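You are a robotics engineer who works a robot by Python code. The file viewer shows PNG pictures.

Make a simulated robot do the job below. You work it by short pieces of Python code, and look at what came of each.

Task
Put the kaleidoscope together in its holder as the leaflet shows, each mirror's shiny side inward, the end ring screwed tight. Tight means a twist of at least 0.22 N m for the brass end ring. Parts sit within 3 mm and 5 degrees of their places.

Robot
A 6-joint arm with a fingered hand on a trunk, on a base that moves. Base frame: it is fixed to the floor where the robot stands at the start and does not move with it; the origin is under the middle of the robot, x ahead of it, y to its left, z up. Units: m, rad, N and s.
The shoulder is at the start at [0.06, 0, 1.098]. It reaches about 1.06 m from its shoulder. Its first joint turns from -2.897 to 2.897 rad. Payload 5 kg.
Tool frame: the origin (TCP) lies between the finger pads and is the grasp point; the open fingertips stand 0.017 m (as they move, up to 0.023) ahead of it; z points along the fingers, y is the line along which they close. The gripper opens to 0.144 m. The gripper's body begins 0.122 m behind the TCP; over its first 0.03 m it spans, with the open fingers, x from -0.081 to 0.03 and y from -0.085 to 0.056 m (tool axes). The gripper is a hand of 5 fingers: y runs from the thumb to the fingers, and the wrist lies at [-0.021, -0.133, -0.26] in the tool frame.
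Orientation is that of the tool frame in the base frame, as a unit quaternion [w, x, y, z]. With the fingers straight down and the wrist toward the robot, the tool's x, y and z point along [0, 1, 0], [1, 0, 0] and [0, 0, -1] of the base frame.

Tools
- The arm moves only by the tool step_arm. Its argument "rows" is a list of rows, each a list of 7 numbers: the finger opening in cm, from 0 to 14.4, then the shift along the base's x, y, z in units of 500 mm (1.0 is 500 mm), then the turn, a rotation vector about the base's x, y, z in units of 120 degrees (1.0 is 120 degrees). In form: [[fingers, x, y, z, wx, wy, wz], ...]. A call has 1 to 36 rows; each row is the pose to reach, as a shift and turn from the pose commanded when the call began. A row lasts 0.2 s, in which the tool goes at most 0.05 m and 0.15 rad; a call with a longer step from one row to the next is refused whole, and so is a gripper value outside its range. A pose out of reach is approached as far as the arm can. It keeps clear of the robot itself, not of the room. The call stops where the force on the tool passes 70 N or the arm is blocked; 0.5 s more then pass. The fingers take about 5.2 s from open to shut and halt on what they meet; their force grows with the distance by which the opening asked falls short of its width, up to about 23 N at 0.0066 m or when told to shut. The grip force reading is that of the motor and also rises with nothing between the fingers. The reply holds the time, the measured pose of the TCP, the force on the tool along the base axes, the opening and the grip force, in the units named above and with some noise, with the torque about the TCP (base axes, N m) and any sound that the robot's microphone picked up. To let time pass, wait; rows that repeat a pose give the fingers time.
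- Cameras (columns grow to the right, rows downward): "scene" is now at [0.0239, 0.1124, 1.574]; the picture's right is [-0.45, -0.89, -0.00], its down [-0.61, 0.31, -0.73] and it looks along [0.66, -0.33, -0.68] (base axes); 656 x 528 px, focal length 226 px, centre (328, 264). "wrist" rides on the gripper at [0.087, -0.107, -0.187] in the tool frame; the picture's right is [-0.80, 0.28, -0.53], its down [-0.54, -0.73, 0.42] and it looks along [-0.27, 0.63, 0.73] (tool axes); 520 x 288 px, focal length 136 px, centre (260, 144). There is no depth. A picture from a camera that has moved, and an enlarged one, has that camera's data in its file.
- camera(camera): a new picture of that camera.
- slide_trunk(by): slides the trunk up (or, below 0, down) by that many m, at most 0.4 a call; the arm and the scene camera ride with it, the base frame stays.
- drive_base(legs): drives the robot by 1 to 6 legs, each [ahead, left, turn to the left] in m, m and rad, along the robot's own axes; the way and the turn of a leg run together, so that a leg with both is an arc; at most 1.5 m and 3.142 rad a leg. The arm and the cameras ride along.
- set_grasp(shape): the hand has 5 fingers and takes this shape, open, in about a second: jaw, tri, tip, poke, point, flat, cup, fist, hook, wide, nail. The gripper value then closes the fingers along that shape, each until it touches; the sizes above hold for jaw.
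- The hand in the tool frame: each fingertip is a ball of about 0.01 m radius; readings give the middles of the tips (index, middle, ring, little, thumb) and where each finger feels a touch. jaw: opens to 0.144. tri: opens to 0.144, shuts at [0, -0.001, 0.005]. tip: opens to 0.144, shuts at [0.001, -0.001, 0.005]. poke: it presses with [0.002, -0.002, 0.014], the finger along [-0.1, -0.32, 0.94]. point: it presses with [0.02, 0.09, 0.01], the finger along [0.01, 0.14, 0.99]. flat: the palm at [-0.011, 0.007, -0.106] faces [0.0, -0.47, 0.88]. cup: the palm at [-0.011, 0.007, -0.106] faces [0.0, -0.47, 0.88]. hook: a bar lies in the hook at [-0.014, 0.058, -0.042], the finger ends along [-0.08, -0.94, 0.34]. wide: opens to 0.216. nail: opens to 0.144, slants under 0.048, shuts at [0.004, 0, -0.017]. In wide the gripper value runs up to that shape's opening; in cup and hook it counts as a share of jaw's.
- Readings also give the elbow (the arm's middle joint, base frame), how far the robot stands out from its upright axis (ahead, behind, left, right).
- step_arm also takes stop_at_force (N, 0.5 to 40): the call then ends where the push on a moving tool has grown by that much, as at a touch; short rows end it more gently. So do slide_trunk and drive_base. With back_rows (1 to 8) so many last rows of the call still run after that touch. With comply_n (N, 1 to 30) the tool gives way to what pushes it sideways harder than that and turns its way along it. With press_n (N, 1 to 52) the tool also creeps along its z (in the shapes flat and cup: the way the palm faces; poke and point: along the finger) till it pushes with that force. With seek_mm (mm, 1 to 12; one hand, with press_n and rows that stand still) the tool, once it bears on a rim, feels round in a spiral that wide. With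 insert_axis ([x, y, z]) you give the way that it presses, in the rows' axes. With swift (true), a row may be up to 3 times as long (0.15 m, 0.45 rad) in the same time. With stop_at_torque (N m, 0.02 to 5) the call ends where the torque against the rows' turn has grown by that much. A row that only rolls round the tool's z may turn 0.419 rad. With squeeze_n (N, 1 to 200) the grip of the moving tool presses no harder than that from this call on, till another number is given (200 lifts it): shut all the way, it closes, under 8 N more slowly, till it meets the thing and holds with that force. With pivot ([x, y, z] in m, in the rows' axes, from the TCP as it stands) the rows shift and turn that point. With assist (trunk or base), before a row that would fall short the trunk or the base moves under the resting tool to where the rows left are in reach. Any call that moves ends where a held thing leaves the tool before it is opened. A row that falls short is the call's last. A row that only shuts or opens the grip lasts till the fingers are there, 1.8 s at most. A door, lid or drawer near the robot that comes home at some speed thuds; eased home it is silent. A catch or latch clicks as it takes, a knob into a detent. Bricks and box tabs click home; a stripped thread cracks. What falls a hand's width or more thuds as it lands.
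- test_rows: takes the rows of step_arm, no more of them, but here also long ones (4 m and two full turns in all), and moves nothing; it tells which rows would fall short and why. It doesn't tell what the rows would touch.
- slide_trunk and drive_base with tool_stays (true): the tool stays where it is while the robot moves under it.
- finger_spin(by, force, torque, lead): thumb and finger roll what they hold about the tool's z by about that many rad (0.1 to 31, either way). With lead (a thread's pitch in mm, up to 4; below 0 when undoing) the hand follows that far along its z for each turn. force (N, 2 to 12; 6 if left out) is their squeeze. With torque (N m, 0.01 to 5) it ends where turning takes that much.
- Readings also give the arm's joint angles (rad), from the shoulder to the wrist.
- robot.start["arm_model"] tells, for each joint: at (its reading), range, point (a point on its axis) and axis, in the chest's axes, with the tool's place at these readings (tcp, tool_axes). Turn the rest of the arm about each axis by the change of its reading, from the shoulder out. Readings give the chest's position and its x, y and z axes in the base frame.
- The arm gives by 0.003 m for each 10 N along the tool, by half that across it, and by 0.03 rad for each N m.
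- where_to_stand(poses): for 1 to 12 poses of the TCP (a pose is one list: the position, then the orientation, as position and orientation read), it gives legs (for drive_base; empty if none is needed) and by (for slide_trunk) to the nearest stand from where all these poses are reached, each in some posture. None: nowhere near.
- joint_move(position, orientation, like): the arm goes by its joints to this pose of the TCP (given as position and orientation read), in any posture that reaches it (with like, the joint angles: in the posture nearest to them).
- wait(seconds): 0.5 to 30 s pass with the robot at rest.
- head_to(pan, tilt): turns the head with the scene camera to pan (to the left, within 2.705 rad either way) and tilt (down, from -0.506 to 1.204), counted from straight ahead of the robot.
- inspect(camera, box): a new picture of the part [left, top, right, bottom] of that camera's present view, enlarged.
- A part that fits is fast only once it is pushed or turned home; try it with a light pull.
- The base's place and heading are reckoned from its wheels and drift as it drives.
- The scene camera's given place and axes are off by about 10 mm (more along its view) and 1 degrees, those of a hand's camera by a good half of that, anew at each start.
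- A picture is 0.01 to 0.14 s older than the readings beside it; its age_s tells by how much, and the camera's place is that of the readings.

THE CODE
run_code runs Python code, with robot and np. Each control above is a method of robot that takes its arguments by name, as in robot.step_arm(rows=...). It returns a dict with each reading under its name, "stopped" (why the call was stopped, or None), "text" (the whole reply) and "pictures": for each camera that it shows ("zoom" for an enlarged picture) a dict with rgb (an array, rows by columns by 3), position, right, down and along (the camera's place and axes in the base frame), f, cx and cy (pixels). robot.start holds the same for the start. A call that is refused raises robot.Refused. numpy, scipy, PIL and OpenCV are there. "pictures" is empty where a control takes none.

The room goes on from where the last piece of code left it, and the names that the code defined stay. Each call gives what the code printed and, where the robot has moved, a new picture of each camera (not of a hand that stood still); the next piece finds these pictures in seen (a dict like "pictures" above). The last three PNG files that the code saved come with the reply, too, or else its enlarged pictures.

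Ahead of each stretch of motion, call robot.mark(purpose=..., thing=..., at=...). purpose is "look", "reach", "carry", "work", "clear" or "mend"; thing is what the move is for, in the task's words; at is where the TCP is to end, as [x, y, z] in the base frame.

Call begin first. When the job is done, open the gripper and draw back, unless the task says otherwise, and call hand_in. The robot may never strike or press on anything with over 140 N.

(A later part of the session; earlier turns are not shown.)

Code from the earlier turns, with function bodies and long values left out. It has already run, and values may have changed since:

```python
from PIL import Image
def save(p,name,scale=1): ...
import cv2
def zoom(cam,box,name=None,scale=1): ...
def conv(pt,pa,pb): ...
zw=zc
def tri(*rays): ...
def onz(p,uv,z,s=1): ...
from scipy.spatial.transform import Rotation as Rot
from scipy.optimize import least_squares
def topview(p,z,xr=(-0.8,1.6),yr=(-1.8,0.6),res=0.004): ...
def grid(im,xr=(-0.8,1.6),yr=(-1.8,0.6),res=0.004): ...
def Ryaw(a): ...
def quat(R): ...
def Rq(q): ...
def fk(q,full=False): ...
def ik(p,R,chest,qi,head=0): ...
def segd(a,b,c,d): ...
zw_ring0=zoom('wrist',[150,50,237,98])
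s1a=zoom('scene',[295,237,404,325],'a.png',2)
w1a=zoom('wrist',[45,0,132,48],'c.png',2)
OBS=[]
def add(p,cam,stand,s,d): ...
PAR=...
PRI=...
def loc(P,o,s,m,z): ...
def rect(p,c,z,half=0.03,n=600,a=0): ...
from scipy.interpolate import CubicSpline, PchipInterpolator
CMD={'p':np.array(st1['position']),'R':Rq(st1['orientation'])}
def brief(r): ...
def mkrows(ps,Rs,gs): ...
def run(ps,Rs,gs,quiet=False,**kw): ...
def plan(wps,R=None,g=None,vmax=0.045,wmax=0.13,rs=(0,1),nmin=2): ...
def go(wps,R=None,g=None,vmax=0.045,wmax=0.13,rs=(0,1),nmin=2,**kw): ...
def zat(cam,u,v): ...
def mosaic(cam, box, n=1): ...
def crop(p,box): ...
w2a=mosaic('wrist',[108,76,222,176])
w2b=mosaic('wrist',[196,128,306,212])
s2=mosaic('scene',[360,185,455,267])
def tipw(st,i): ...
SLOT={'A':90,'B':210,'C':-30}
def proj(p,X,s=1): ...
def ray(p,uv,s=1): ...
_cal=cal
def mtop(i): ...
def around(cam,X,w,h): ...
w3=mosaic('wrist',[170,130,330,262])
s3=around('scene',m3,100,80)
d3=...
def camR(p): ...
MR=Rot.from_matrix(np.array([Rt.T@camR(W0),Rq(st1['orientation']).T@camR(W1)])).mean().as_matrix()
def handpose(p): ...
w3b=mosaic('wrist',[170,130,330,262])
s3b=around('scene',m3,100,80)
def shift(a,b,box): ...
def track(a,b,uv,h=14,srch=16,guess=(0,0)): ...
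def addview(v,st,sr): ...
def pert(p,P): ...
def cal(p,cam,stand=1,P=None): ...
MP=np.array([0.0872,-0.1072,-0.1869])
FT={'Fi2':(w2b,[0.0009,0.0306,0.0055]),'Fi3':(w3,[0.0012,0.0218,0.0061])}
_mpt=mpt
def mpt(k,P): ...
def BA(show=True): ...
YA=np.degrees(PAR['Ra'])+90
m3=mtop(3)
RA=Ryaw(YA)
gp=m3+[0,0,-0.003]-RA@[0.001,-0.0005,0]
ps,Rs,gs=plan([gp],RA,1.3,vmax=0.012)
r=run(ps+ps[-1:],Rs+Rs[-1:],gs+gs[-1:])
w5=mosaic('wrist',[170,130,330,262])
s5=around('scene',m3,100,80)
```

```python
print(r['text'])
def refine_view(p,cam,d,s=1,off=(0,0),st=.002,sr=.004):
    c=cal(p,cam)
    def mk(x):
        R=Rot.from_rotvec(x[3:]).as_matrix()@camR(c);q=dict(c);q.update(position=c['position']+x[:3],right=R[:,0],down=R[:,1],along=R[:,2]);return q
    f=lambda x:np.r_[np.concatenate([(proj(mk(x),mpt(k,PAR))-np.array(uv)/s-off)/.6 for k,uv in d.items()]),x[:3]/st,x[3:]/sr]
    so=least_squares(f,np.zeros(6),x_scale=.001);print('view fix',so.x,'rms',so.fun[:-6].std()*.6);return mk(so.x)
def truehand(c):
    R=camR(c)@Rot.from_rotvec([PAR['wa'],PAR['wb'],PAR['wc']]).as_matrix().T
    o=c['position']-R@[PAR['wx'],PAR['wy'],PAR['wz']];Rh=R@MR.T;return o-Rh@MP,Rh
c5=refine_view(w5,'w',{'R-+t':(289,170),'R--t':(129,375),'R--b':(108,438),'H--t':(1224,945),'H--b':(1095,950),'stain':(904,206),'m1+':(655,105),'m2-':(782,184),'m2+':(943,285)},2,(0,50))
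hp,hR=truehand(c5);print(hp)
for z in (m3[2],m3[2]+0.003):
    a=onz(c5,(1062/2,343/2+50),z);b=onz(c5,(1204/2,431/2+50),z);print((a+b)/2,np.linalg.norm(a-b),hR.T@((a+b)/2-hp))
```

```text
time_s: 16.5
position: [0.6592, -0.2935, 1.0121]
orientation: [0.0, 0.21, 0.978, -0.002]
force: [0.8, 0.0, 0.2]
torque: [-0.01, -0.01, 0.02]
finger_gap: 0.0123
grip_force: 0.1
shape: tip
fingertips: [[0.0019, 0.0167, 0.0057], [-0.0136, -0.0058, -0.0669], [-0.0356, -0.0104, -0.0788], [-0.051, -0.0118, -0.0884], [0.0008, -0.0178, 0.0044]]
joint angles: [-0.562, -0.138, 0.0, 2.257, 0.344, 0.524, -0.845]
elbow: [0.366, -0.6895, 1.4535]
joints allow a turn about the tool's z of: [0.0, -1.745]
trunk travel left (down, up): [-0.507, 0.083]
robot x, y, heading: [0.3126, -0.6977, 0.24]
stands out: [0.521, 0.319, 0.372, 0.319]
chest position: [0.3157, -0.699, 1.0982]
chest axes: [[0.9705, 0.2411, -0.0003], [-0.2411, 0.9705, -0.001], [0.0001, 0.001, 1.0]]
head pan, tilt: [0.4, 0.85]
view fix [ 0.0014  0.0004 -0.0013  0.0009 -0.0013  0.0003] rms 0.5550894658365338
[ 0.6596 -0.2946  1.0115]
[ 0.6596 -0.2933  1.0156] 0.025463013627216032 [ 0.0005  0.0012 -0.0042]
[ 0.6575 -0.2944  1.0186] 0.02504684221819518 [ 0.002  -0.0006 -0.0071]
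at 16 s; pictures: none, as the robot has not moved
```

```python
def hold(g,n,**kw): return run([CMD['p']]*n,[CMD['R']]*n,[g]*n,**kw)
r=hold(0,2,squeeze_n=12)
w6=mosaic('wrist',[200,140,280,215]);save(w6,'a.png',2)
s6=around('scene',m3,100,80);save(s6,'b.png',2)
```

```text
t 17.6 stop None p [0.6592, -0.2936, 1.0119] F [0.1, 0.0, -0.4] T [0.03, 0.02, -0.04] gap 0.0 gf 11.5
orientation: [-0.002, 0.212, 0.977, -0.002]
mean force: [0.15, 0.14, 0.16]
fingertips: [[0.0024, 0.0088, 0.0065], [-0.0116, -0.0056, -0.0721], [-0.0349, -0.0093, -0.0832], [-0.0509, -0.0112, -0.092], [0.0003, -0.0103, 0.0037]]
touch: [[0.002, 0.0016, 0.006], -, -, -, [0.0, -0.0002, 0.004]]
joint angles: [-0.562, -0.138, 0.0, 2.257, 0.346, 0.524, -0.845]
joints allow a turn about the tool's z of: [0.0, -1.745]
chest position: [0.3157, -0.6989, 1.0982]
at 18 s; pictures: scene, wrist, a.png, b.png
```

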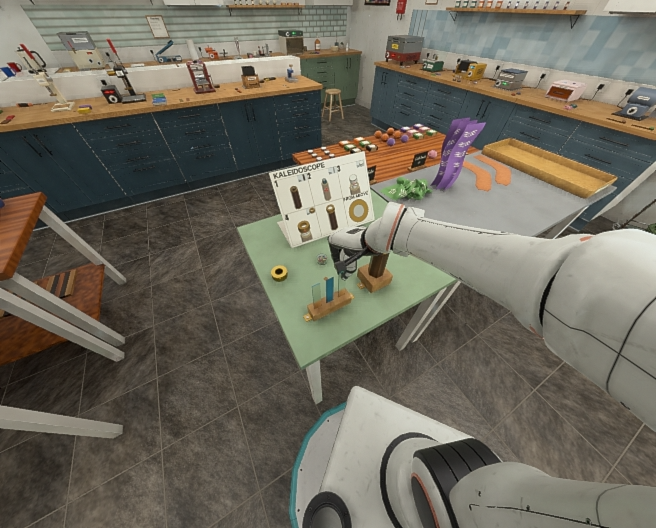

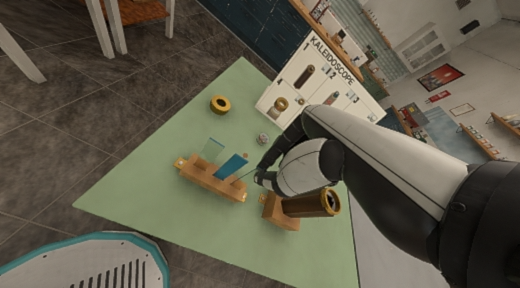

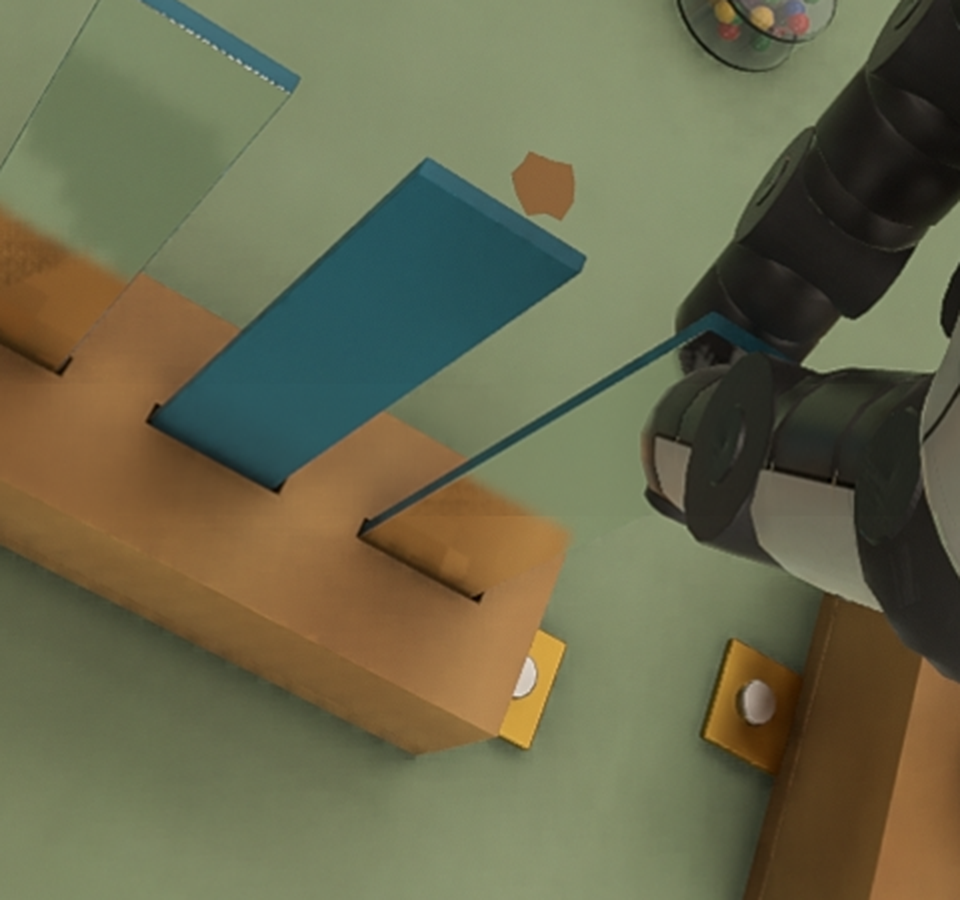

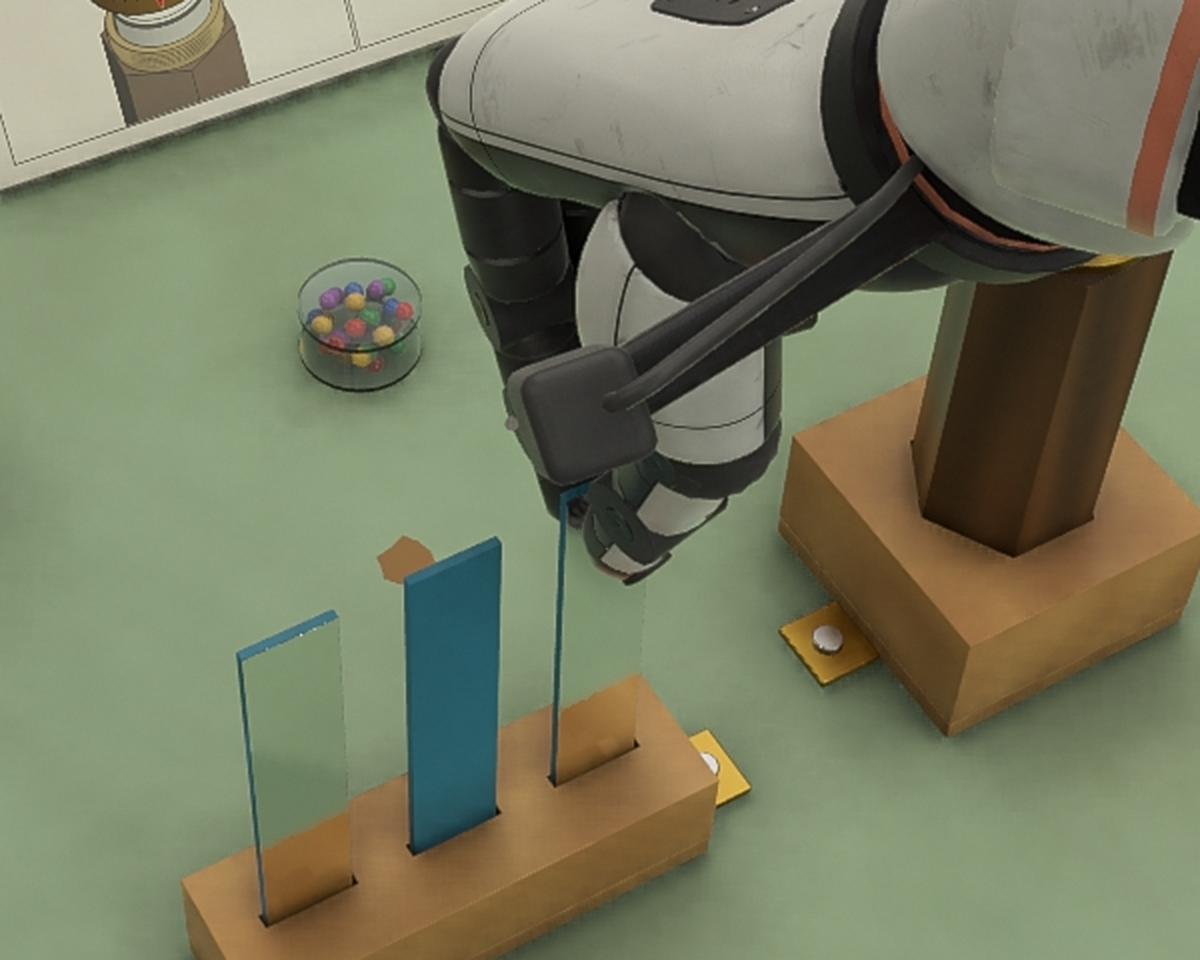

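```python
def slotc(k,P=None,rad=None):
    P=P or PAR;a=np.radians(SLOT[k]);rad=P['Sr']-0.0019 if rad is None else rad
    return loc(P,'H',P['Tx']+rad*np.cos(a),P['Ty']+rad*np.sin(a),P['Th']-P['Ld'])
sA=slotc('A');print(sA)
robot.mark(purpose='carry',thing='first mirror',at=[float(sA[0]),float(sA[1]),1.055])
g0=CMD['p'].copy()
ps=[g0+[0,0,d] for d in (0.003,0.009,0.017,0.027,0.039,0.055,0.078,0.105)]
tgt=np.array([sA[0],sA[1],1.198])
pts=np.array([ps[-1],g0+[0.012,-0.004,0.16],g0+[0.06,-0.016,0.192],tgt]);d=np.r_[0,np.cumsum(np.linalg.norm(np.diff(pts,axis=0),axis=1))]
sp=PchipInterpolator(d/d[-1],pts);u=np.arange(1,12)/11;ps+=list(sp(np.sin(u*np.pi/2)))
r=run(ps+ps[-1:],[RA]*(len(ps)+1),[0]*(len(ps)+1))
tb=mpt('tube',PAR)
w7=mosaic('wrist',[200,150,280,225]);save(w7,'a.png',2.5)
s7=around('scene',tb+[0,0,0.07],100,100);save(s7,'b.png',2)
```

```text
[ 0.8114 -0.333   1.0238]
t 22.3 stop None p [0.8101, -0.3316, 1.1992] F [0.0, 0.6, -0.1] T [0.0, 0.0, 0.02] gap 0.0 gf 11.9
orientation: [-0.001, 0.211, 0.977, -0.001]
fingertips: [[0.0024, 0.0088, 0.0065], [-0.0121, -0.0037, -0.083], [-0.0356, -0.0071, -0.0927], [-0.0535, -0.0072, -0.1], [-0.0009, -0.01, 0.0039]]
touch: [[0.0002, 0.0021, 0.0048], -, -, -, [0.0003, -0.0009, 0.0033]]
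joint angles: [-0.262, 0.021, 0.0, 1.623, 0.119, 1.176, -1.108]
joints allow a turn about the tool's z of: [2.443, -1.396]
chest position: [0.3161, -0.699, 1.0982]
at 22 s; pictures: scene, wrist, a.png, b.png
```

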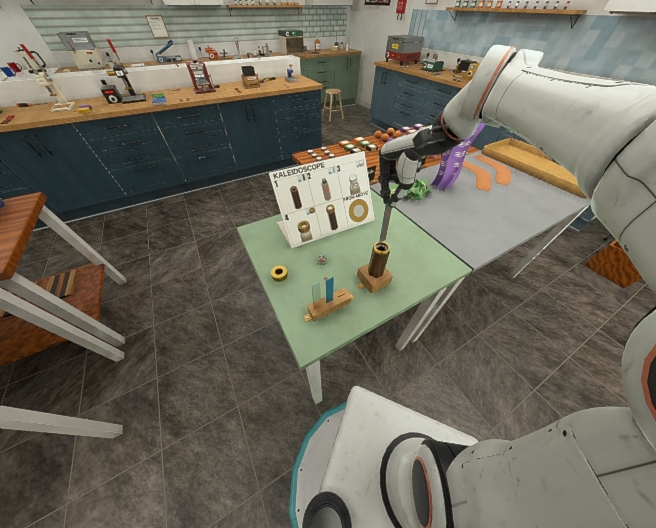

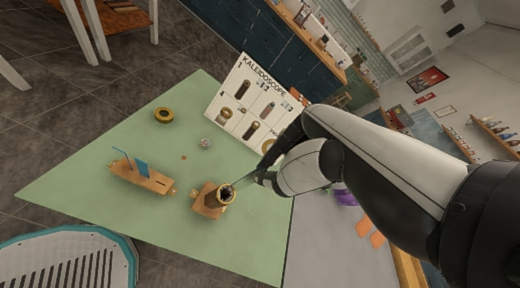

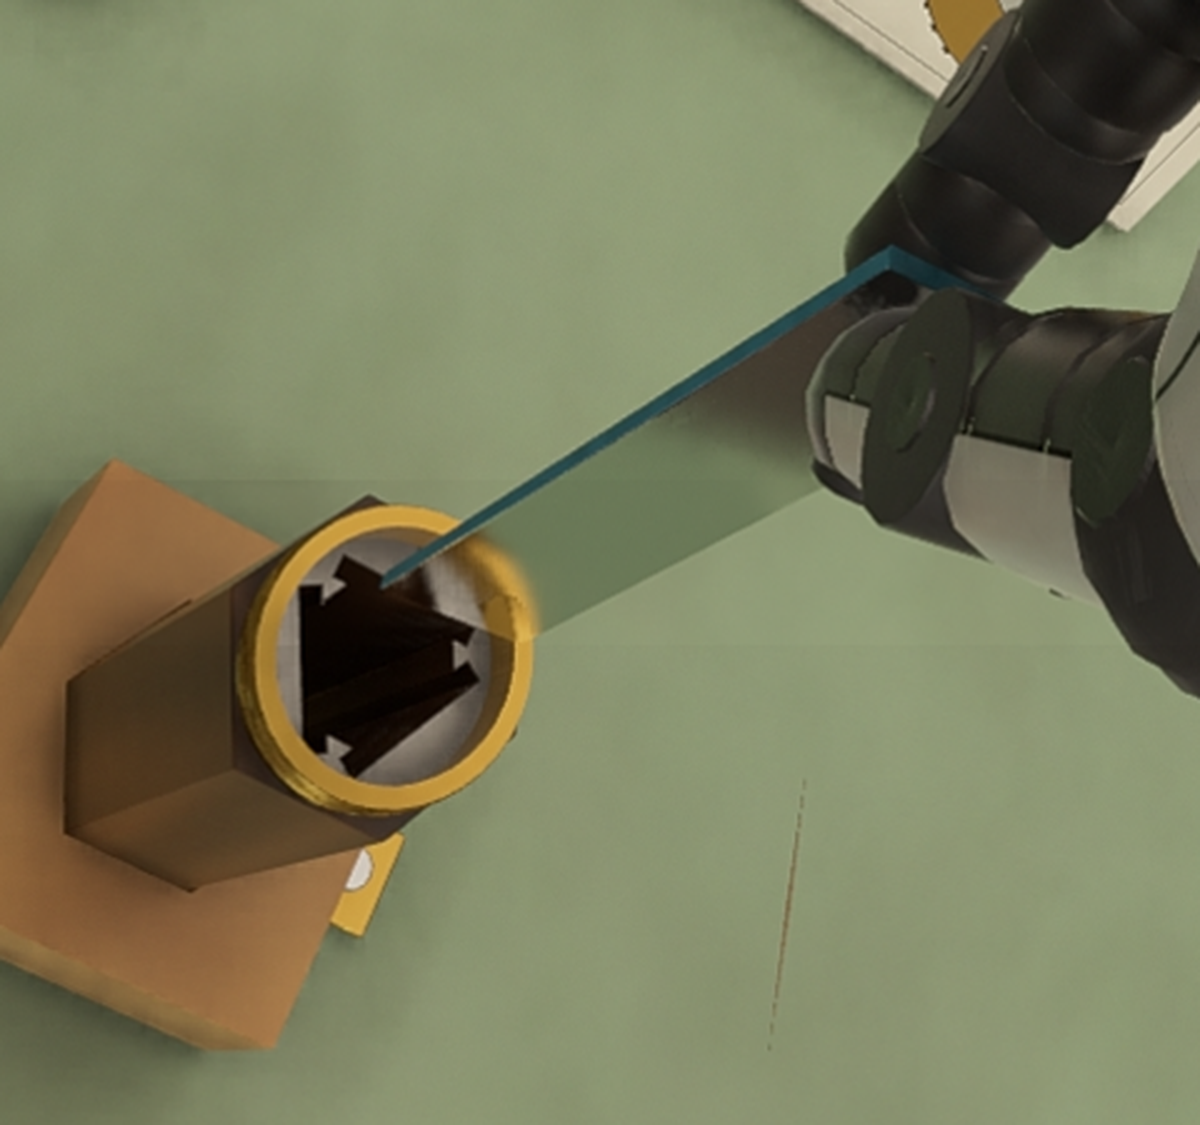

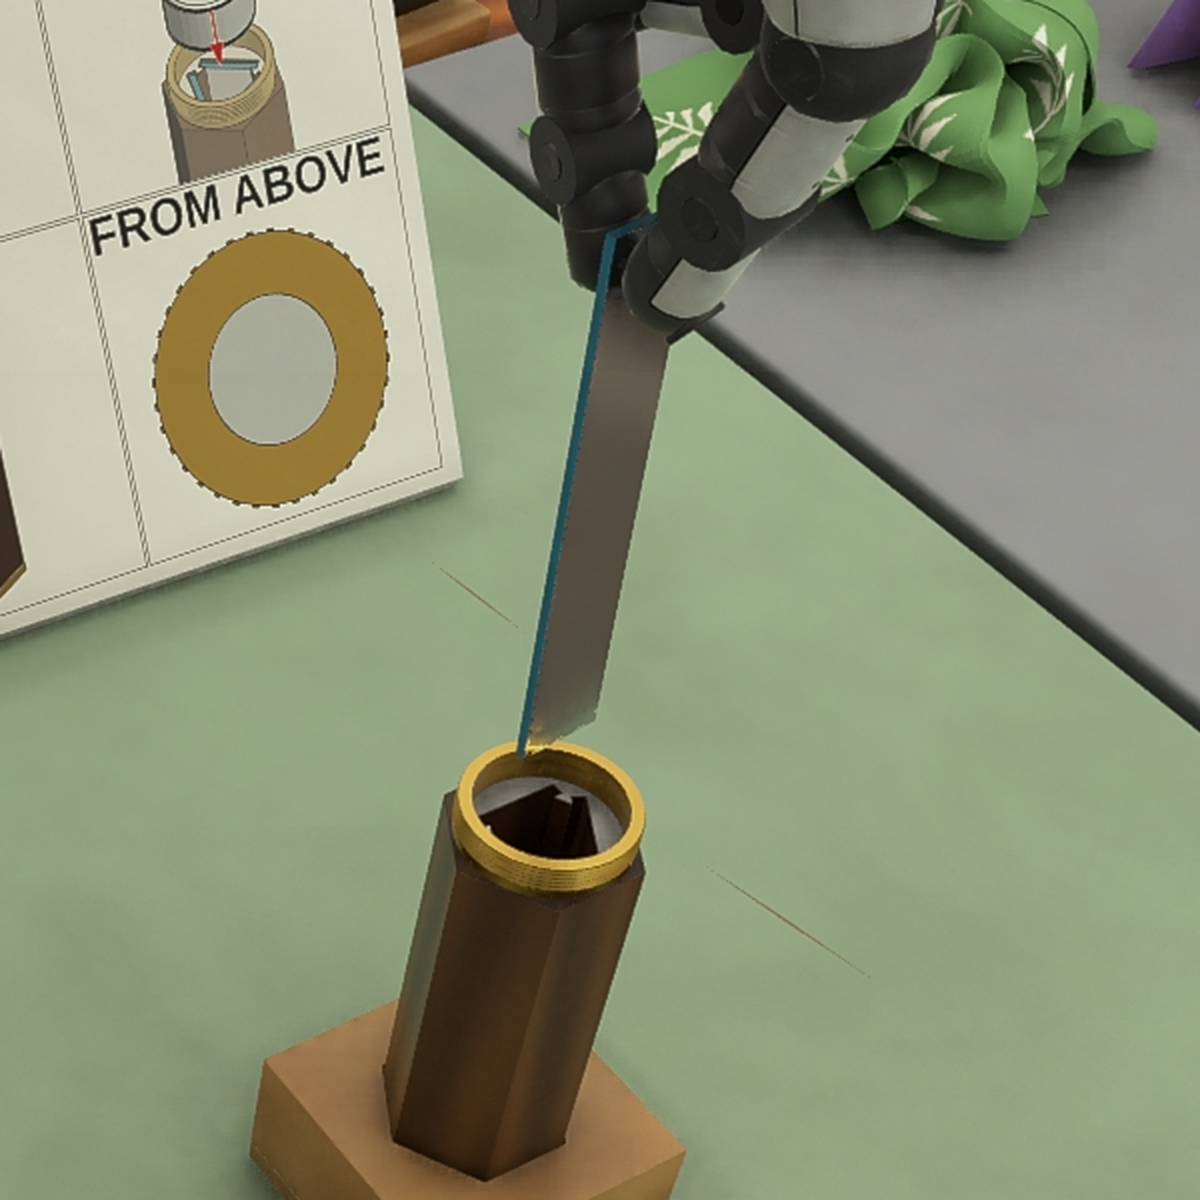

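```python
from scipy.ndimage import map_coordinates
G=dict(Ro=.0243,Ri=.0205,Ld=.0094,Sr=.013,Sw=.0134,Sg=.0038,Lip=.0025,Ta=PAR['Ha'],MW=.0257,MT=.003,ML=.15)
TB=mpt('tube',PAR).copy()
def Rz(a): return Rot.from_euler('z',a).as_matrix()
def seg(a,b,n,m=0.12):
    s=np.linspace(m,1-m,n)[:,None];a=np.array(a,float);b=np.array(b,float);return a+s*(b-a),np.tile((b-a)/np.linalg.norm(b-a),(n,1))
def circ(c,rad,n,R=np.eye(3)):
    a=np.arange(n)*2*np.pi/n;return c+rad*np.stack([np.cos(a),np.sin(a),0*a],1)@R.T,np.stack([-np.sin(a),np.cos(a),0*a],1)@R.T
def cat(L): return np.vstack([l[0] for l in L]),np.vstack([l[1] for l in L])
def tube_edges(G):
    L=[circ(TB,G['Ro'],60),circ(TB,G['Ri'],60)]
    for k,a in SLOT.items():
        R=Rz(G['Ta']+np.radians(a-90));f=lambda x,y:TB+R@[x,y,-G['Ld']]
        L.append(seg(f(-G['Sw'],G['Sr']),f(G['Sw'],G['Sr']),16,0.06))
        for s in(-1,1):
            L.append(seg(f(s*G['Sw'],G['Sr']),f(s*G['Sw'],G['Sr']-G['Sg']),3,0.3))
            L.append(seg(f(s*G['Sw'],G['Sr']-G['Sg']),f(s*(G['Sw']-G['Lip']),G['Sr']-G['Sg']),2,0.38))
    return cat(L)
def mir_edges(x,G):
    # x: bottom centre (3), rotvec about base axes of tilt (2), yaw of the back normal (rad)
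    R=Rot.from_rotvec([x[3],x[4],0]).as_matrix()@Rz(x[5]-np.pi/2);w,t,l=G['MW']/2,G['MT']/2,G['ML'];f=lambda a,b,c:x[:3]+R@[a,b,c];L=[];N=[]
    for sx in(-1,1):
        for sy in(-1,1): L.append(seg(f(sx*w,sy*t,0),f(sx*w,sy*t,l),40,0.02));N+=[[R@[sx,0,0],R@[0,sy,0]]]*40
    for sy in(-1,1):
        for z,sz in((0,-1),(l,1)): L.append(seg(f(-w,sy*t,z),f(w,sy*t,z),14,0.06));N+=[[R@[0,sy,0],R@[0,0,sz]]]*14
    return (*cat(L),np.array(N),R)
def hid_by_collar(X,o,G):
    s=(TB[2]-X[:,2])/(o[2]-X[:,2]);Q=X+s[:,None]*(o-X)
    return (X[:,2]<TB[2]-1e-4)&(np.linalg.norm(Q[:,:2]-TB[:2],axis=1)>G['Ri']-0.0009)
def hid_by_mirror(X,o,x,G,mg=0.0009):
    R=mir_edges(x,G)[3];A=(X-x[:3])@R;B=(o-x[:3])@R;D=B-A;lo=np.array([-G['MW']/2-mg,-G['MT']/2-mg,-mg]);hi=np.array([G['MW']/2+mg,G['MT']/2+mg,G['ML']+mg])
    t1=(lo-A)/D;t2=(hi-A)/D;return np.maximum(np.minimum(t1,t2).max(1),0)<np.maximum(t1,t2).min(1)
def find_edges(c,X,T,rng=2.5,thr=5):
    uv=proj(c,X);d=proj(c,X+1e-4*T)-uv;d/=np.linalg.norm(d,axis=1,keepdims=True);n=np.stack([-d[:,1],d[:,0]],1)
    s=np.arange(-rng-1,rng+1.01,0.25);prof=0
    for k in(-1,0,1):
        Q=uv[:,None]+n[:,None]*s[None,:,None]+d[:,None]*k*0.8-0.5
        prof=prof+np.stack([map_coordinates(c['rgb'][...,ch].astype(float),[Q[...,1],Q[...,0]],order=1,mode='nearest') for ch in range(3)],-1)/3
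    g=np.linalg.norm(prof[:,4:]-prof[:,:-4],axis=2);g=(g[:,:-2]+g[:,1:-1]+g[:,2:])/3;ss=s[3:-3]
    pk=(g[:,1:-1]>=g[:,:-2])&(g[:,1:-1]>=g[:,2:]);sc=g[:,1:-1]*pk*np.exp(-.5*(ss[1:-1]/(0.6*rng))**2);i=sc.argmax(1)+1;j=np.arange(len(X))
    den=g[j,i-1]-2*g[j,i]+g[j,i+1];off=ss[i]+0.25*np.clip(.5*(g[j,i-1]-g[j,i+1])/np.where(abs(den)<1e-9,-1,den),-1,1)
    H,W=c['rgb'].shape[:2];ok=(sc.max(1)>0)&(g[j,i]>thr)&(uv[:,0]>4)&(uv[:,1]>4)&(uv[:,0]<W-4)&(uv[:,1]<H-4)
    return uv+n*off[:,None],n,ok,np.clip(g[j,i]/25,0.25,1)
def camfix(c,x):
    R=Rot.from_rotvec(x[3:]).as_matrix()@camR(c);q=dict(c);q.update(position=c['position']+x[:3],right=R[:,0],down=R[:,1],along=R[:,2]);return q
def outmask(c,X):
    ok=np.ones(len(X),bool)
    for poly in c.get('hide',[]):
        pl=np.float32(poly);ok&=np.array([cv2.pointPolygonTest(pl,(float(u),float(v)),False)<0 for u,v in proj(c,X)])
    return ok
def fit(cams,free=(),mx=None,rngs=(5,3,2,1.5),pts=(),st=.0015,sr=.002,mprior=None,verbose=True):
    nc=len(cams);x=np.r_[np.zeros(6*nc),[G[k] for k in free],[] if mx is None else mx]
    def un(x):
        g=dict(G);g.update(zip(free,x[6*nc:6*nc+len(free)]));return [camfix(c,x[6*i:6*i+6]) for i,c in enumerate(cams)],g,(None if mx is None else x[-6:])
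    for rng in rngs:
        cs,g,m=un(x);X,T=tube_edges(g);M=[]
        for c in cs:
            o=c['position'];q,n,ok,w=find_edges(c,X,T,rng);ok&=~hid_by_collar(X,o,g)&outmask(c,X);e=[]
            if m is not None:
                ok&=~hid_by_mirror(X,o,m,g);Y,U,N,_=mir_edges(m,g);q2,n2,ok2,w2=find_edges(c,Y,U,min(rng,2.0))
                ok2&=(np.einsum('ijk,ik->ij',N,o-Y)>0).any(1)&~hid_by_collar(Y,o,g)&outmask(c,Y);e=[(q2,n2,ok2,w2)]
            M.append([(q,n,ok,w)]+e)
        def f(x):
            cs,g,m=un(x);S=[tube_edges(g)[0]];res=[]
            if m is not None: me=mir_edges(m,g);S.append(me[0])
            for i,c in enumerate(cs):
                for Z,(q,n,ok,w) in zip(S,M[i]): res.append((((proj(c,Z)-q)*n).sum(1)*w)[ok]/0.35)
                res+=[x[6*i:6*i+3]/c.get('st',st),x[6*i+3:6*i+6]/c.get('sr',sr)]
            for i,l,uv in pts: res.append((proj(cs[i],m[:3]+me[3]@(np.array(l)*[g['MW']/2,g['MT']/2,g['ML']]))-uv)/0.5)
            if mprior is not None: res.append((m-mprior[0])/mprior[1])
            return np.concatenate(res)
        s=least_squares(f,x,x_scale=.001,loss='soft_l1',max_nfev=10);x=s.x
    sd=np.sqrt(np.diag(np.linalg.pinv(s.jac.T@s.jac)));cs,g,m=un(x)
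    for c,mm in zip(cs,M): c['found']=np.vstack([e[0][e[2]] for e in mm])
    if verbose:
        print('n',len(s.fun),'med',np.median(abs(s.fun)).round(2),' '.join('%s=%.2f(%.2f)'%(k,g[k]*1e3,sd[6*nc+i]*1e3) for i,k in enumerate(free)))
        print('camfix',(x[:6*nc].reshape(-1,6)*1e3).round(1).tolist())
        if m is not None: print('mirror',m,'sd',(sd[-6:]*1e3).round(2))
    return cs,g,m
def show(c,g,m=None,half=75,sc=5,X0=None):
    u,v=proj(c,TB if X0 is None else X0).astype(int);l,t=max(0,u-half),max(0,v-half);q=crop(c,[l,t,l+2*half,t+2*half])
    im=np.zeros((2*half,2*half,3),np.uint8);im[:q['rgb'].shape[0],:q['rgb'].shape[1]]=(255*(q['rgb']/255.)**0.7)
    im=cv2.resize(im,None,fx=sc,fy=sc,interpolation=cv2.INTER_CUBIC);X,_=tube_edges(g);o=c['position']
    for p in proj(q,X[~hid_by_collar(X,o,g)],sc): cv2.circle(im,(int(p[0]),int(p[1])),1,(255,0,0),-1)
    if m is not None:
        Y,U,N,_=mir_edges(m,g);ok=(np.einsum('ijk,ik->ij',N,o-Y)>0).any(1)
        for p in proj(q,Y[ok],sc): cv2.circle(im,(int(p[0]),int(p[1])),1,(0,255,255),-1)
    return im
c7=refine_view(w7,'w',{'H-+t':(113,459),'H+-t':(274,1047),'tube':(394,657),'SA-':(344,553),'SC-':(479,680),'SC+':(353,778)},2.5)
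cs7=refine_view(s7,'s',{'H-+t':(266,1060),'H+-t':(686,1150),'tube':(549,804)},2,st=.0007,sr=.001)
c2=cal(w2b,'w');cs1=cal(s1a,'s')
mp=[(0,(-1,-1,0),np.array((381,590))/2.5),(0,(1,-1,0),np.array((515,644))/2.5),(0,(-1,1,1),np.array((891,246))/2.5),(1,(-1,-1,0),np.array((522,759))/2),(1,(1,-1,0),np.array((595,718))/2),(1,(-1,1,1),np.array((606,233))/2)]
def mir_from_pts(cams,pts,x0,freeL=False):
    def f(x):
        g=dict(G);g['ML']=x[6];R=mir_edges(x[:6],g)[3]
        return np.r_[np.concatenate([proj(cams[i],x[:3]+R@(np.array(l)*[g['MW']/2,g['MT']/2,g['ML']]))-uv for i,l,uv in pts]),(x[6]-G['ML'])*(10 if freeL else 1e5),(x[:6]-x0)*[50,50,50,5,5,5]]
    s=least_squares(f,np.r_[x0,G['ML']],x_scale=.001);print('pts',s.x,s.fun[:2*len(pts)].round(1));return s.x
x=mir_from_pts([c7,cs7],mp,np.r_[sA+[0,0,.03],0,0,np.radians(YA)],True);G['ML']=x[6]
c7['hide']=[np.array([(370,600),(380,560),(470,500),(560,560),(560,650),(500,660)])/2.5]
cs,g,_=fit([c7,cs1,c2],free=('Ro','Ri','Ld','Sr','Sw','Sg','Ta'));G.update(g)
c7['hide']=[np.array([(800,400),(830,320),(950,280),(1200,280),(1200,700),(800,520)])/2.5];cs7['hide']=[np.array([(620,270),(660,200),(800,200),(700,350),(640,350)])/2];cs7.update(st=.0007,sr=.001)
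cs_,g,m7=fit([c7,cs7],free=('MW','MT','ML'),mx=x[:6],pts=mp)
Image.fromarray(np.hstack([show(c,g,m7) for c in cs_])).save('a.png')
Image.fromarray(np.hstack([show(c,g,m7,X0=m7[:3]+[0,0,.14]) for c in cs_])).save('b.png')
Image.fromarray(rect(cs[0],TB,TB[2]-G['Ld'],0.025,1000,G['Ta'])).save('c.png')
```

```text
view fix [ 0.0003  0.0027 -0.0006 -0.0024  0.0011 -0.0011] rms 0.6871194984914751
view fix [-0.0002  0.     -0.0001  0.0002  0.0002  0.    ] rms 0.3103129049931166
pts [ 0.808  -0.3392  1.0552 -0.063   0.0271  1.2496  0.1484] [-1.3 -0.2  1.6  0.6  0.1  0.9 -0.2 -0.5 -0.6  0.5 -1.2 -0.6]
n 496 med 0.26 Ro=24.34(0.05) Ri=20.81(0.04) Ld=10.90(0.06) Sr=13.35(0.03) Sw=13.67(0.05) Sg=4.12(0.04) Ta=-423.35(2.16)
camfix [[0.4, -0.8, -0.2, 1.7, 2.0, 0.3], [-0.8, -0.3, -0.4, 1.0, 0.2, -0.4], [0.0, -1.1, -0.9, 3.9, 1.2, -0.4]]
n 587 med 0.32 MW=25.59(0.17) MT=2.82(0.04) ML=148.50(0.45)
camfix [[0.1, -1.1, -0.6, 2.8, 1.1, 0.3], [-0.6, 0.0, 0.1, 0.3, 0.3, 0.1]]
mirror [ 0.8081 -0.3392  1.054  -0.0635  0.0292  1.2522] sd [0.15 0.06 0.23 1.88 3.94 5.63]
at 22 s; pictures: a.png, b.png, c.png
```

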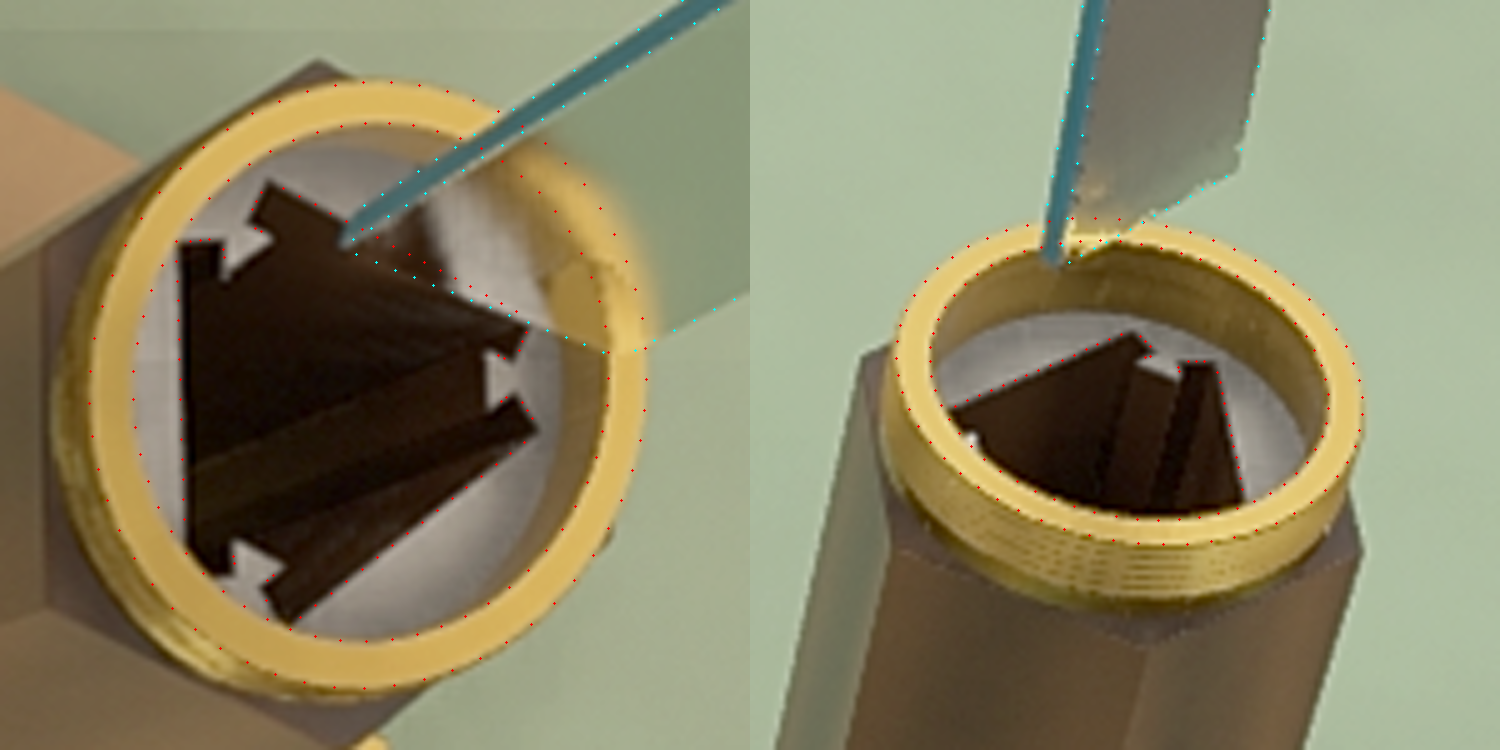

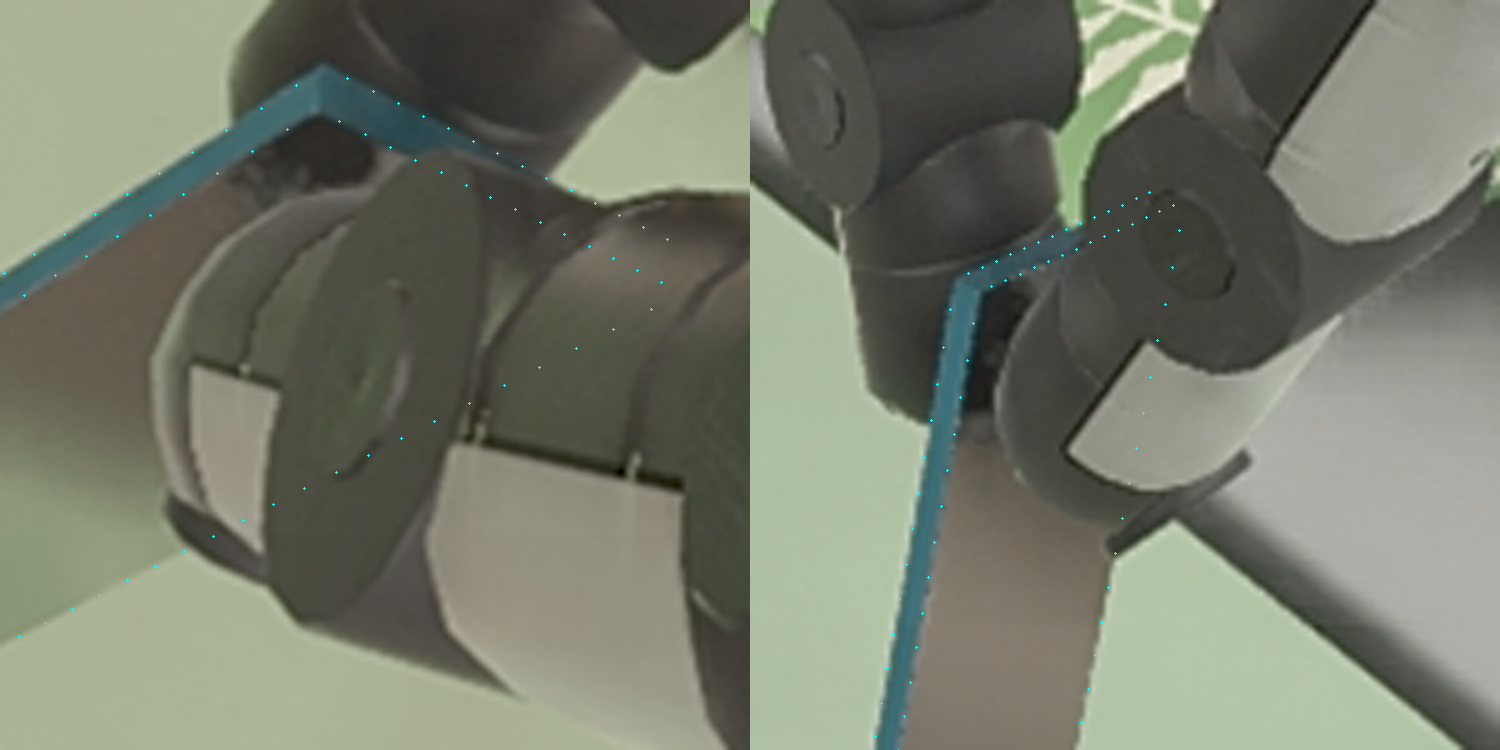

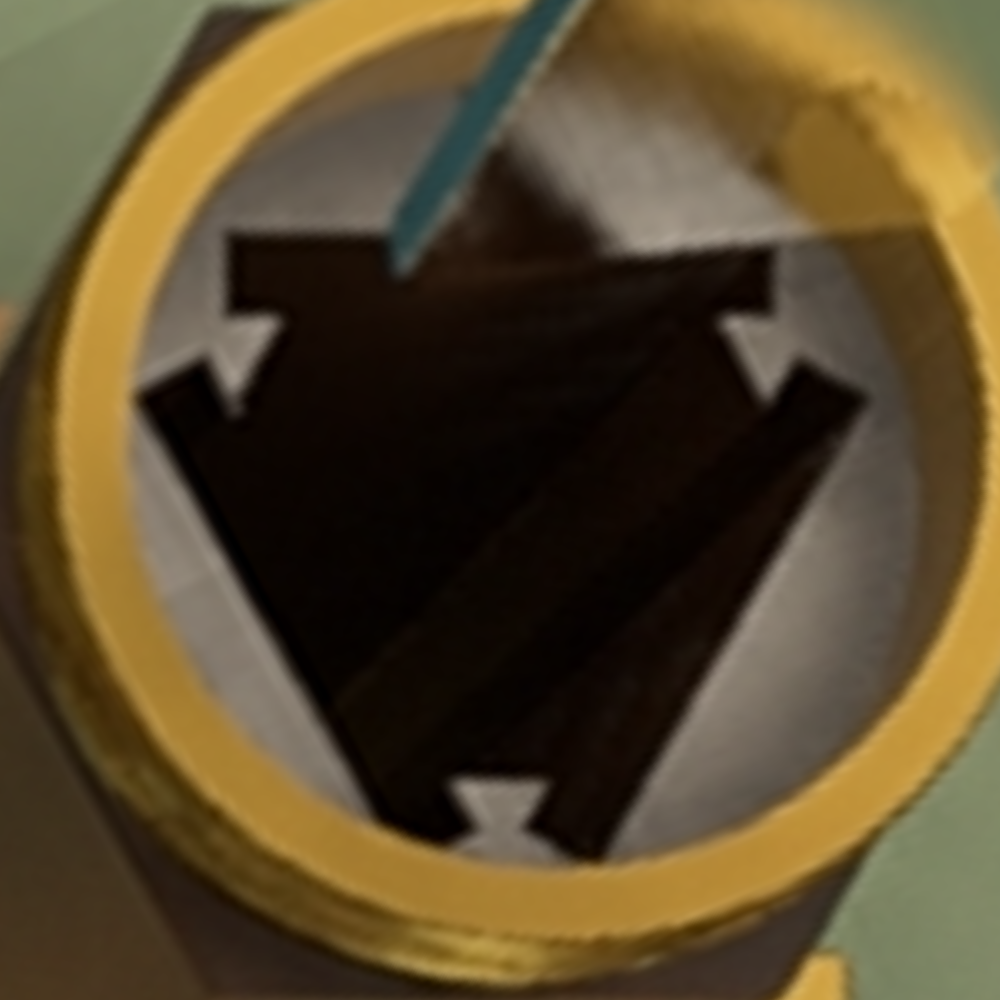

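```python
G.update(g);G['MT']=0.0029
def slot_pose(k):
    a=G['Ta']+np.radians(SLOT[k]);a=(a+np.pi)%(2*np.pi)-np.pi
    return TB+(G['Sr']-G['Sg']/2)*np.array([np.cos(a),np.sin(a),0])-[0,0,G['Ld']],a
def mirR(m): return Rot.from_rotvec([m[3],m[4],0]).as_matrix()@Rz(m[5]-np.pi/2)
def mirx(p,R):
    z=R[:,2];ax=np.cross([0,0,1],z);n=np.linalg.norm(ax);rv=ax/n*np.arcsin(n) if n>1e-9 else ax
    Y=Rot.from_rotvec(-rv).as_matrix()@R;return np.r_[p,rv[:2],np.arctan2(Y[1,1],Y[0,1])]
def report(m,k):
    p,a=slot_pose(k);Rs=Rz(a-np.pi/2)
    print('offset mm (along, outward, up)',(Rs.T@(m[:3]-p)*1e3).round(2),'rot deg',np.degrees(Rot.from_matrix(Rs.T@mirR(m)).as_rotvec()).round(2))
def correct(m,k,h,hp,rot=True):
    p,a=slot_pose(k);dR=Rz(a-np.pi/2)@mirR(m).T if rot else np.eye(3)
    newhp=p+[0,0,h]+dR@(hp-m[:3]);return CMD['p']+newhp-hp,dR@CMD['R']
HOLD={}
def keep(cw,m):
    HOLD.update(p=camR(cw).T@(m[:3]-cw['position']),R=camR(cw).T@mirR(m),hp=truehand(cw)[0],m=m)
    hp,hR=truehand(cw);print('in hand: bottom',hR.T@(m[:3]-hp),'top',hR.T@(m[:3]+mirR(m)[:,2]*G['ML']-hp),'normal',hR.T@mirR(m)[:,1],'hand-cmd',(hp-CMD['p'])*1e3)
def coarse(c,X0=None,rng=16):
    # shift camera so that the collar's bright top ring matches
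    X=np.vstack([circ(TB,(G['Ro']+G['Ri'])/2+d,72)[0] for d in(-.001,0,.001)]);uv=proj(c,X)-.5
    im=c['rgb'].astype(float);y=im[...,0]+0.5*im[...,1]-1.5*im[...,2];best=max(((map_coordinates(y,[uv[:,1]+j,uv[:,0]+i],order=1,mode='nearest').mean(),i,j) for i in range(-rng,rng+1) for j in range(-rng,rng+1)))
    dep=(TB-c['position'])@c['along'];q=dict(c);q['position']=c['position']-(c['right']*best[1]+c['down']*best[2])*dep/c['f'];return q
WH=c7['hide']
def measure(k,scene=True,hide_s=None,prior=(.002,.002,.002,.02,.02,.03),rngs=(3,2,2,1.5)):
    w=mosaic('wrist',[200,150,280,225]);cw=coarse(cal(w,'w'));cw['hide']=WH;cams=[cw]
    m0=mirx(cw['position']+camR(cw)@HOLD['p'],camR(cw)@HOLD['R'])
    s=around('scene',TB+[0,0,0.07],100,100);c=cal(s,'s');c.update(st=.0007,sr=.001);HOLD['s']=s;HOLD['w']=w
    if scene:
        u,v=proj(c,m0[:3]+[0,0,0.118]);c['hide']=[[(0,0),(600,0),(600,v),(0,v)]]+(hide_s or []);cams.append(c)
    cs,g,m=fit(cams,mx=m0,rngs=rngs,mprior=(m0,np.array(prior)));report(m,k);keep(cs[0],m);HOLD['cs']=cs
    Image.fromarray(np.hstack([show(x,g,m) for x in (cs if scene else cs+[c])])).save('a.png');return m
keep(cs_[0],m7);report(m7,'A')
p1,R1=correct(m7,'A',0.020,HOLD['hp']);p2,_=correct(m7,'A',0.013,HOLD['hp']);print(p1-CMD['p'])
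ps,Rs,gs=plan([p1],R1,0,vmax=0.005,wmax=0.035)
r=run(ps+[(p1+p2)/2,p2,p2,p2],Rs+[R1]*4,gs+[0]*4)
m=measure('A')
```

```text
in hand: bottom [-0.0009 -0.0077  0.1427] top [-0.0005  0.0022 -0.0055] normal [0.1056 0.9922 0.0665] hand-cmd [-0.297   1.37   -1.2885]
offset mm (along, outward, up) [-0.4  -7.27 31.79] rot deg [-4.    0.24  6.  ]
[-0.001  -0.0025 -0.0116]
t 24.3 stop None p [0.8096, -0.3337, 1.1801] F [0.2, 0.7, -0.5] T [0.02, 0.01, 0.03] gap 0.0 gf 12.0
orientation: [0.008, 0.259, 0.965, 0.033]
mean force: [-0.05, -0.51, -0.26]
fingertips: [[0.0024, 0.0088, 0.0065], [-0.0125, -0.0033, -0.0826], [-0.0361, -0.0058, -0.0931], [-0.0536, -0.0068, -0.1018], [-0.0005, -0.0093, 0.0041]]
touch: [[0.0009, 0.0018, 0.0051], -, -, -, [0.0, -0.0013, 0.0051]]
joint angles: [-0.26, -0.052, 0.0, 1.772, 0.215, 0.983, -1.019]
joints allow a turn about the tool's z of: [2.618, -1.571]
chest position: [0.3161, -0.699, 1.0982]
n 546 med 0.28 
camfix [[0.1, -0.0, -0.0, 0.2, 0.1, 0.9], [-1.0, -0.1, -0.2, 1.3, 0.3, -0.6]]
mirror [ 0.8119 -0.3316  1.0352  0.0044 -0.0015  1.1653] sd [0.14 0.06 0.24 1.06 1.81 2.05]
offset mm (along, outward, up) [-0.07  1.22 12.92] rot deg [0.26 0.02 1.02]
in hand: bottom [-0.0014 -0.0072  0.1436] top [-0.0009  0.0027 -0.0046] normal [0.1147 0.9912 0.0667] hand-cmd [-0.6791  1.5098 -0.5093]
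at 24 s; pictures: scene, wrist, a.png
```

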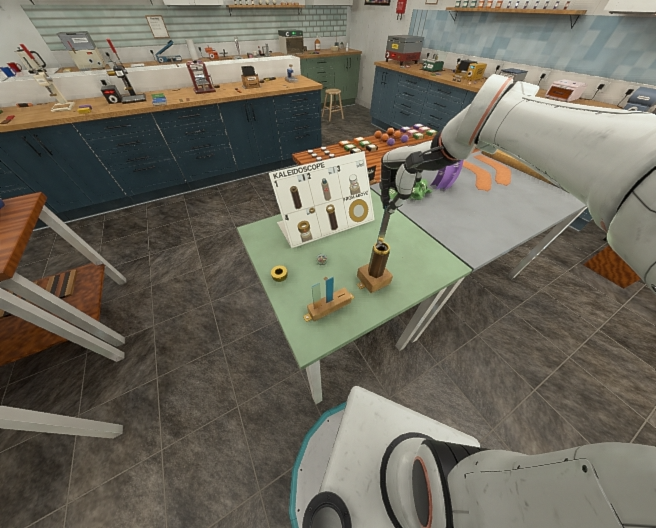

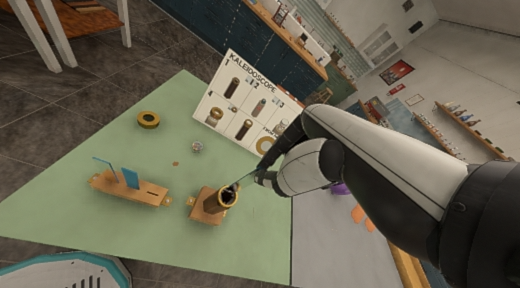

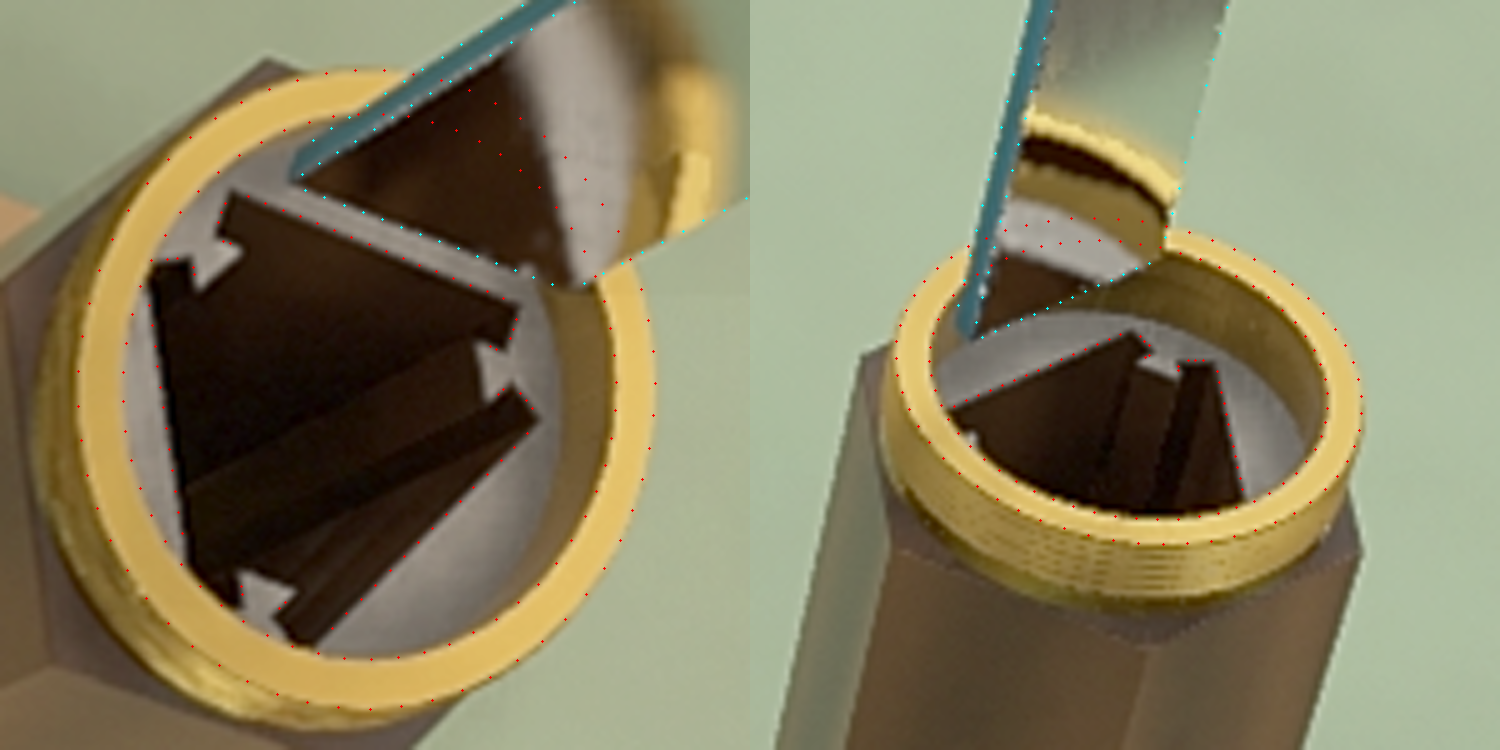

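```python
p1,R1=correct(m,'A',0.0025,HOLD['hp'])
ps,Rs,gs=plan([p1],R1,0,vmax=0.003)
r=run(ps+[p1]*2,Rs+[R1]*2,gs+[0]*2)
m=measure('A')
```

```text
t 26.0 stop None p [0.8091, -0.3339, 1.17] F [0.4, -0.3, -0.3] T [0.01, 0.02, 0.0] gap 0.0 gf 12.0
orientation: [0.009, 0.268, 0.963, 0.033]
mean force: [0.06, 0.25, -0.41]
fingertips: [[0.0024, 0.0088, 0.0065], [-0.0125, -0.0033, -0.0826], [-0.0358, -0.0066, -0.0929], [-0.0536, -0.0068, -0.1018], [-0.0005, -0.0093, 0.0041]]
touch: [[0.0003, 0.0023, 0.0043], -, -, -, [0.0004, -0.0006, 0.0057]]
joint angles: [-0.264, -0.056, 0.0, 1.801, 0.22, 0.944, -0.997]
joints allow a turn about the tool's z of: [2.618, -1.571]
chest position: [0.3161, -0.699, 1.0982]
n 498 med 0.28 
camfix [[0.3, -0.4, -1.5, 1.0, -0.2, 1.4], [-0.9, 0.1, -0.1, 0.5, 0.3, 0.0]]
mirror [ 0.8104 -0.3321  1.0247  0.0033  0.0031  1.1944] sd [0.26 0.1  0.36 1.07 1.95 2.25]
offset mm (along, outward, up) [-1.27  0.11  2.48] rot deg [0.11 0.24 2.69]
in hand: bottom [-0.0005 -0.0071  0.1436] top [-0.0007  0.0029 -0.0046] normal [0.1624 0.9845 0.0659] hand-cmd [-1.2088  1.4479 -0.5609]
at 26 s; pictures: scene, wrist, a.png
```

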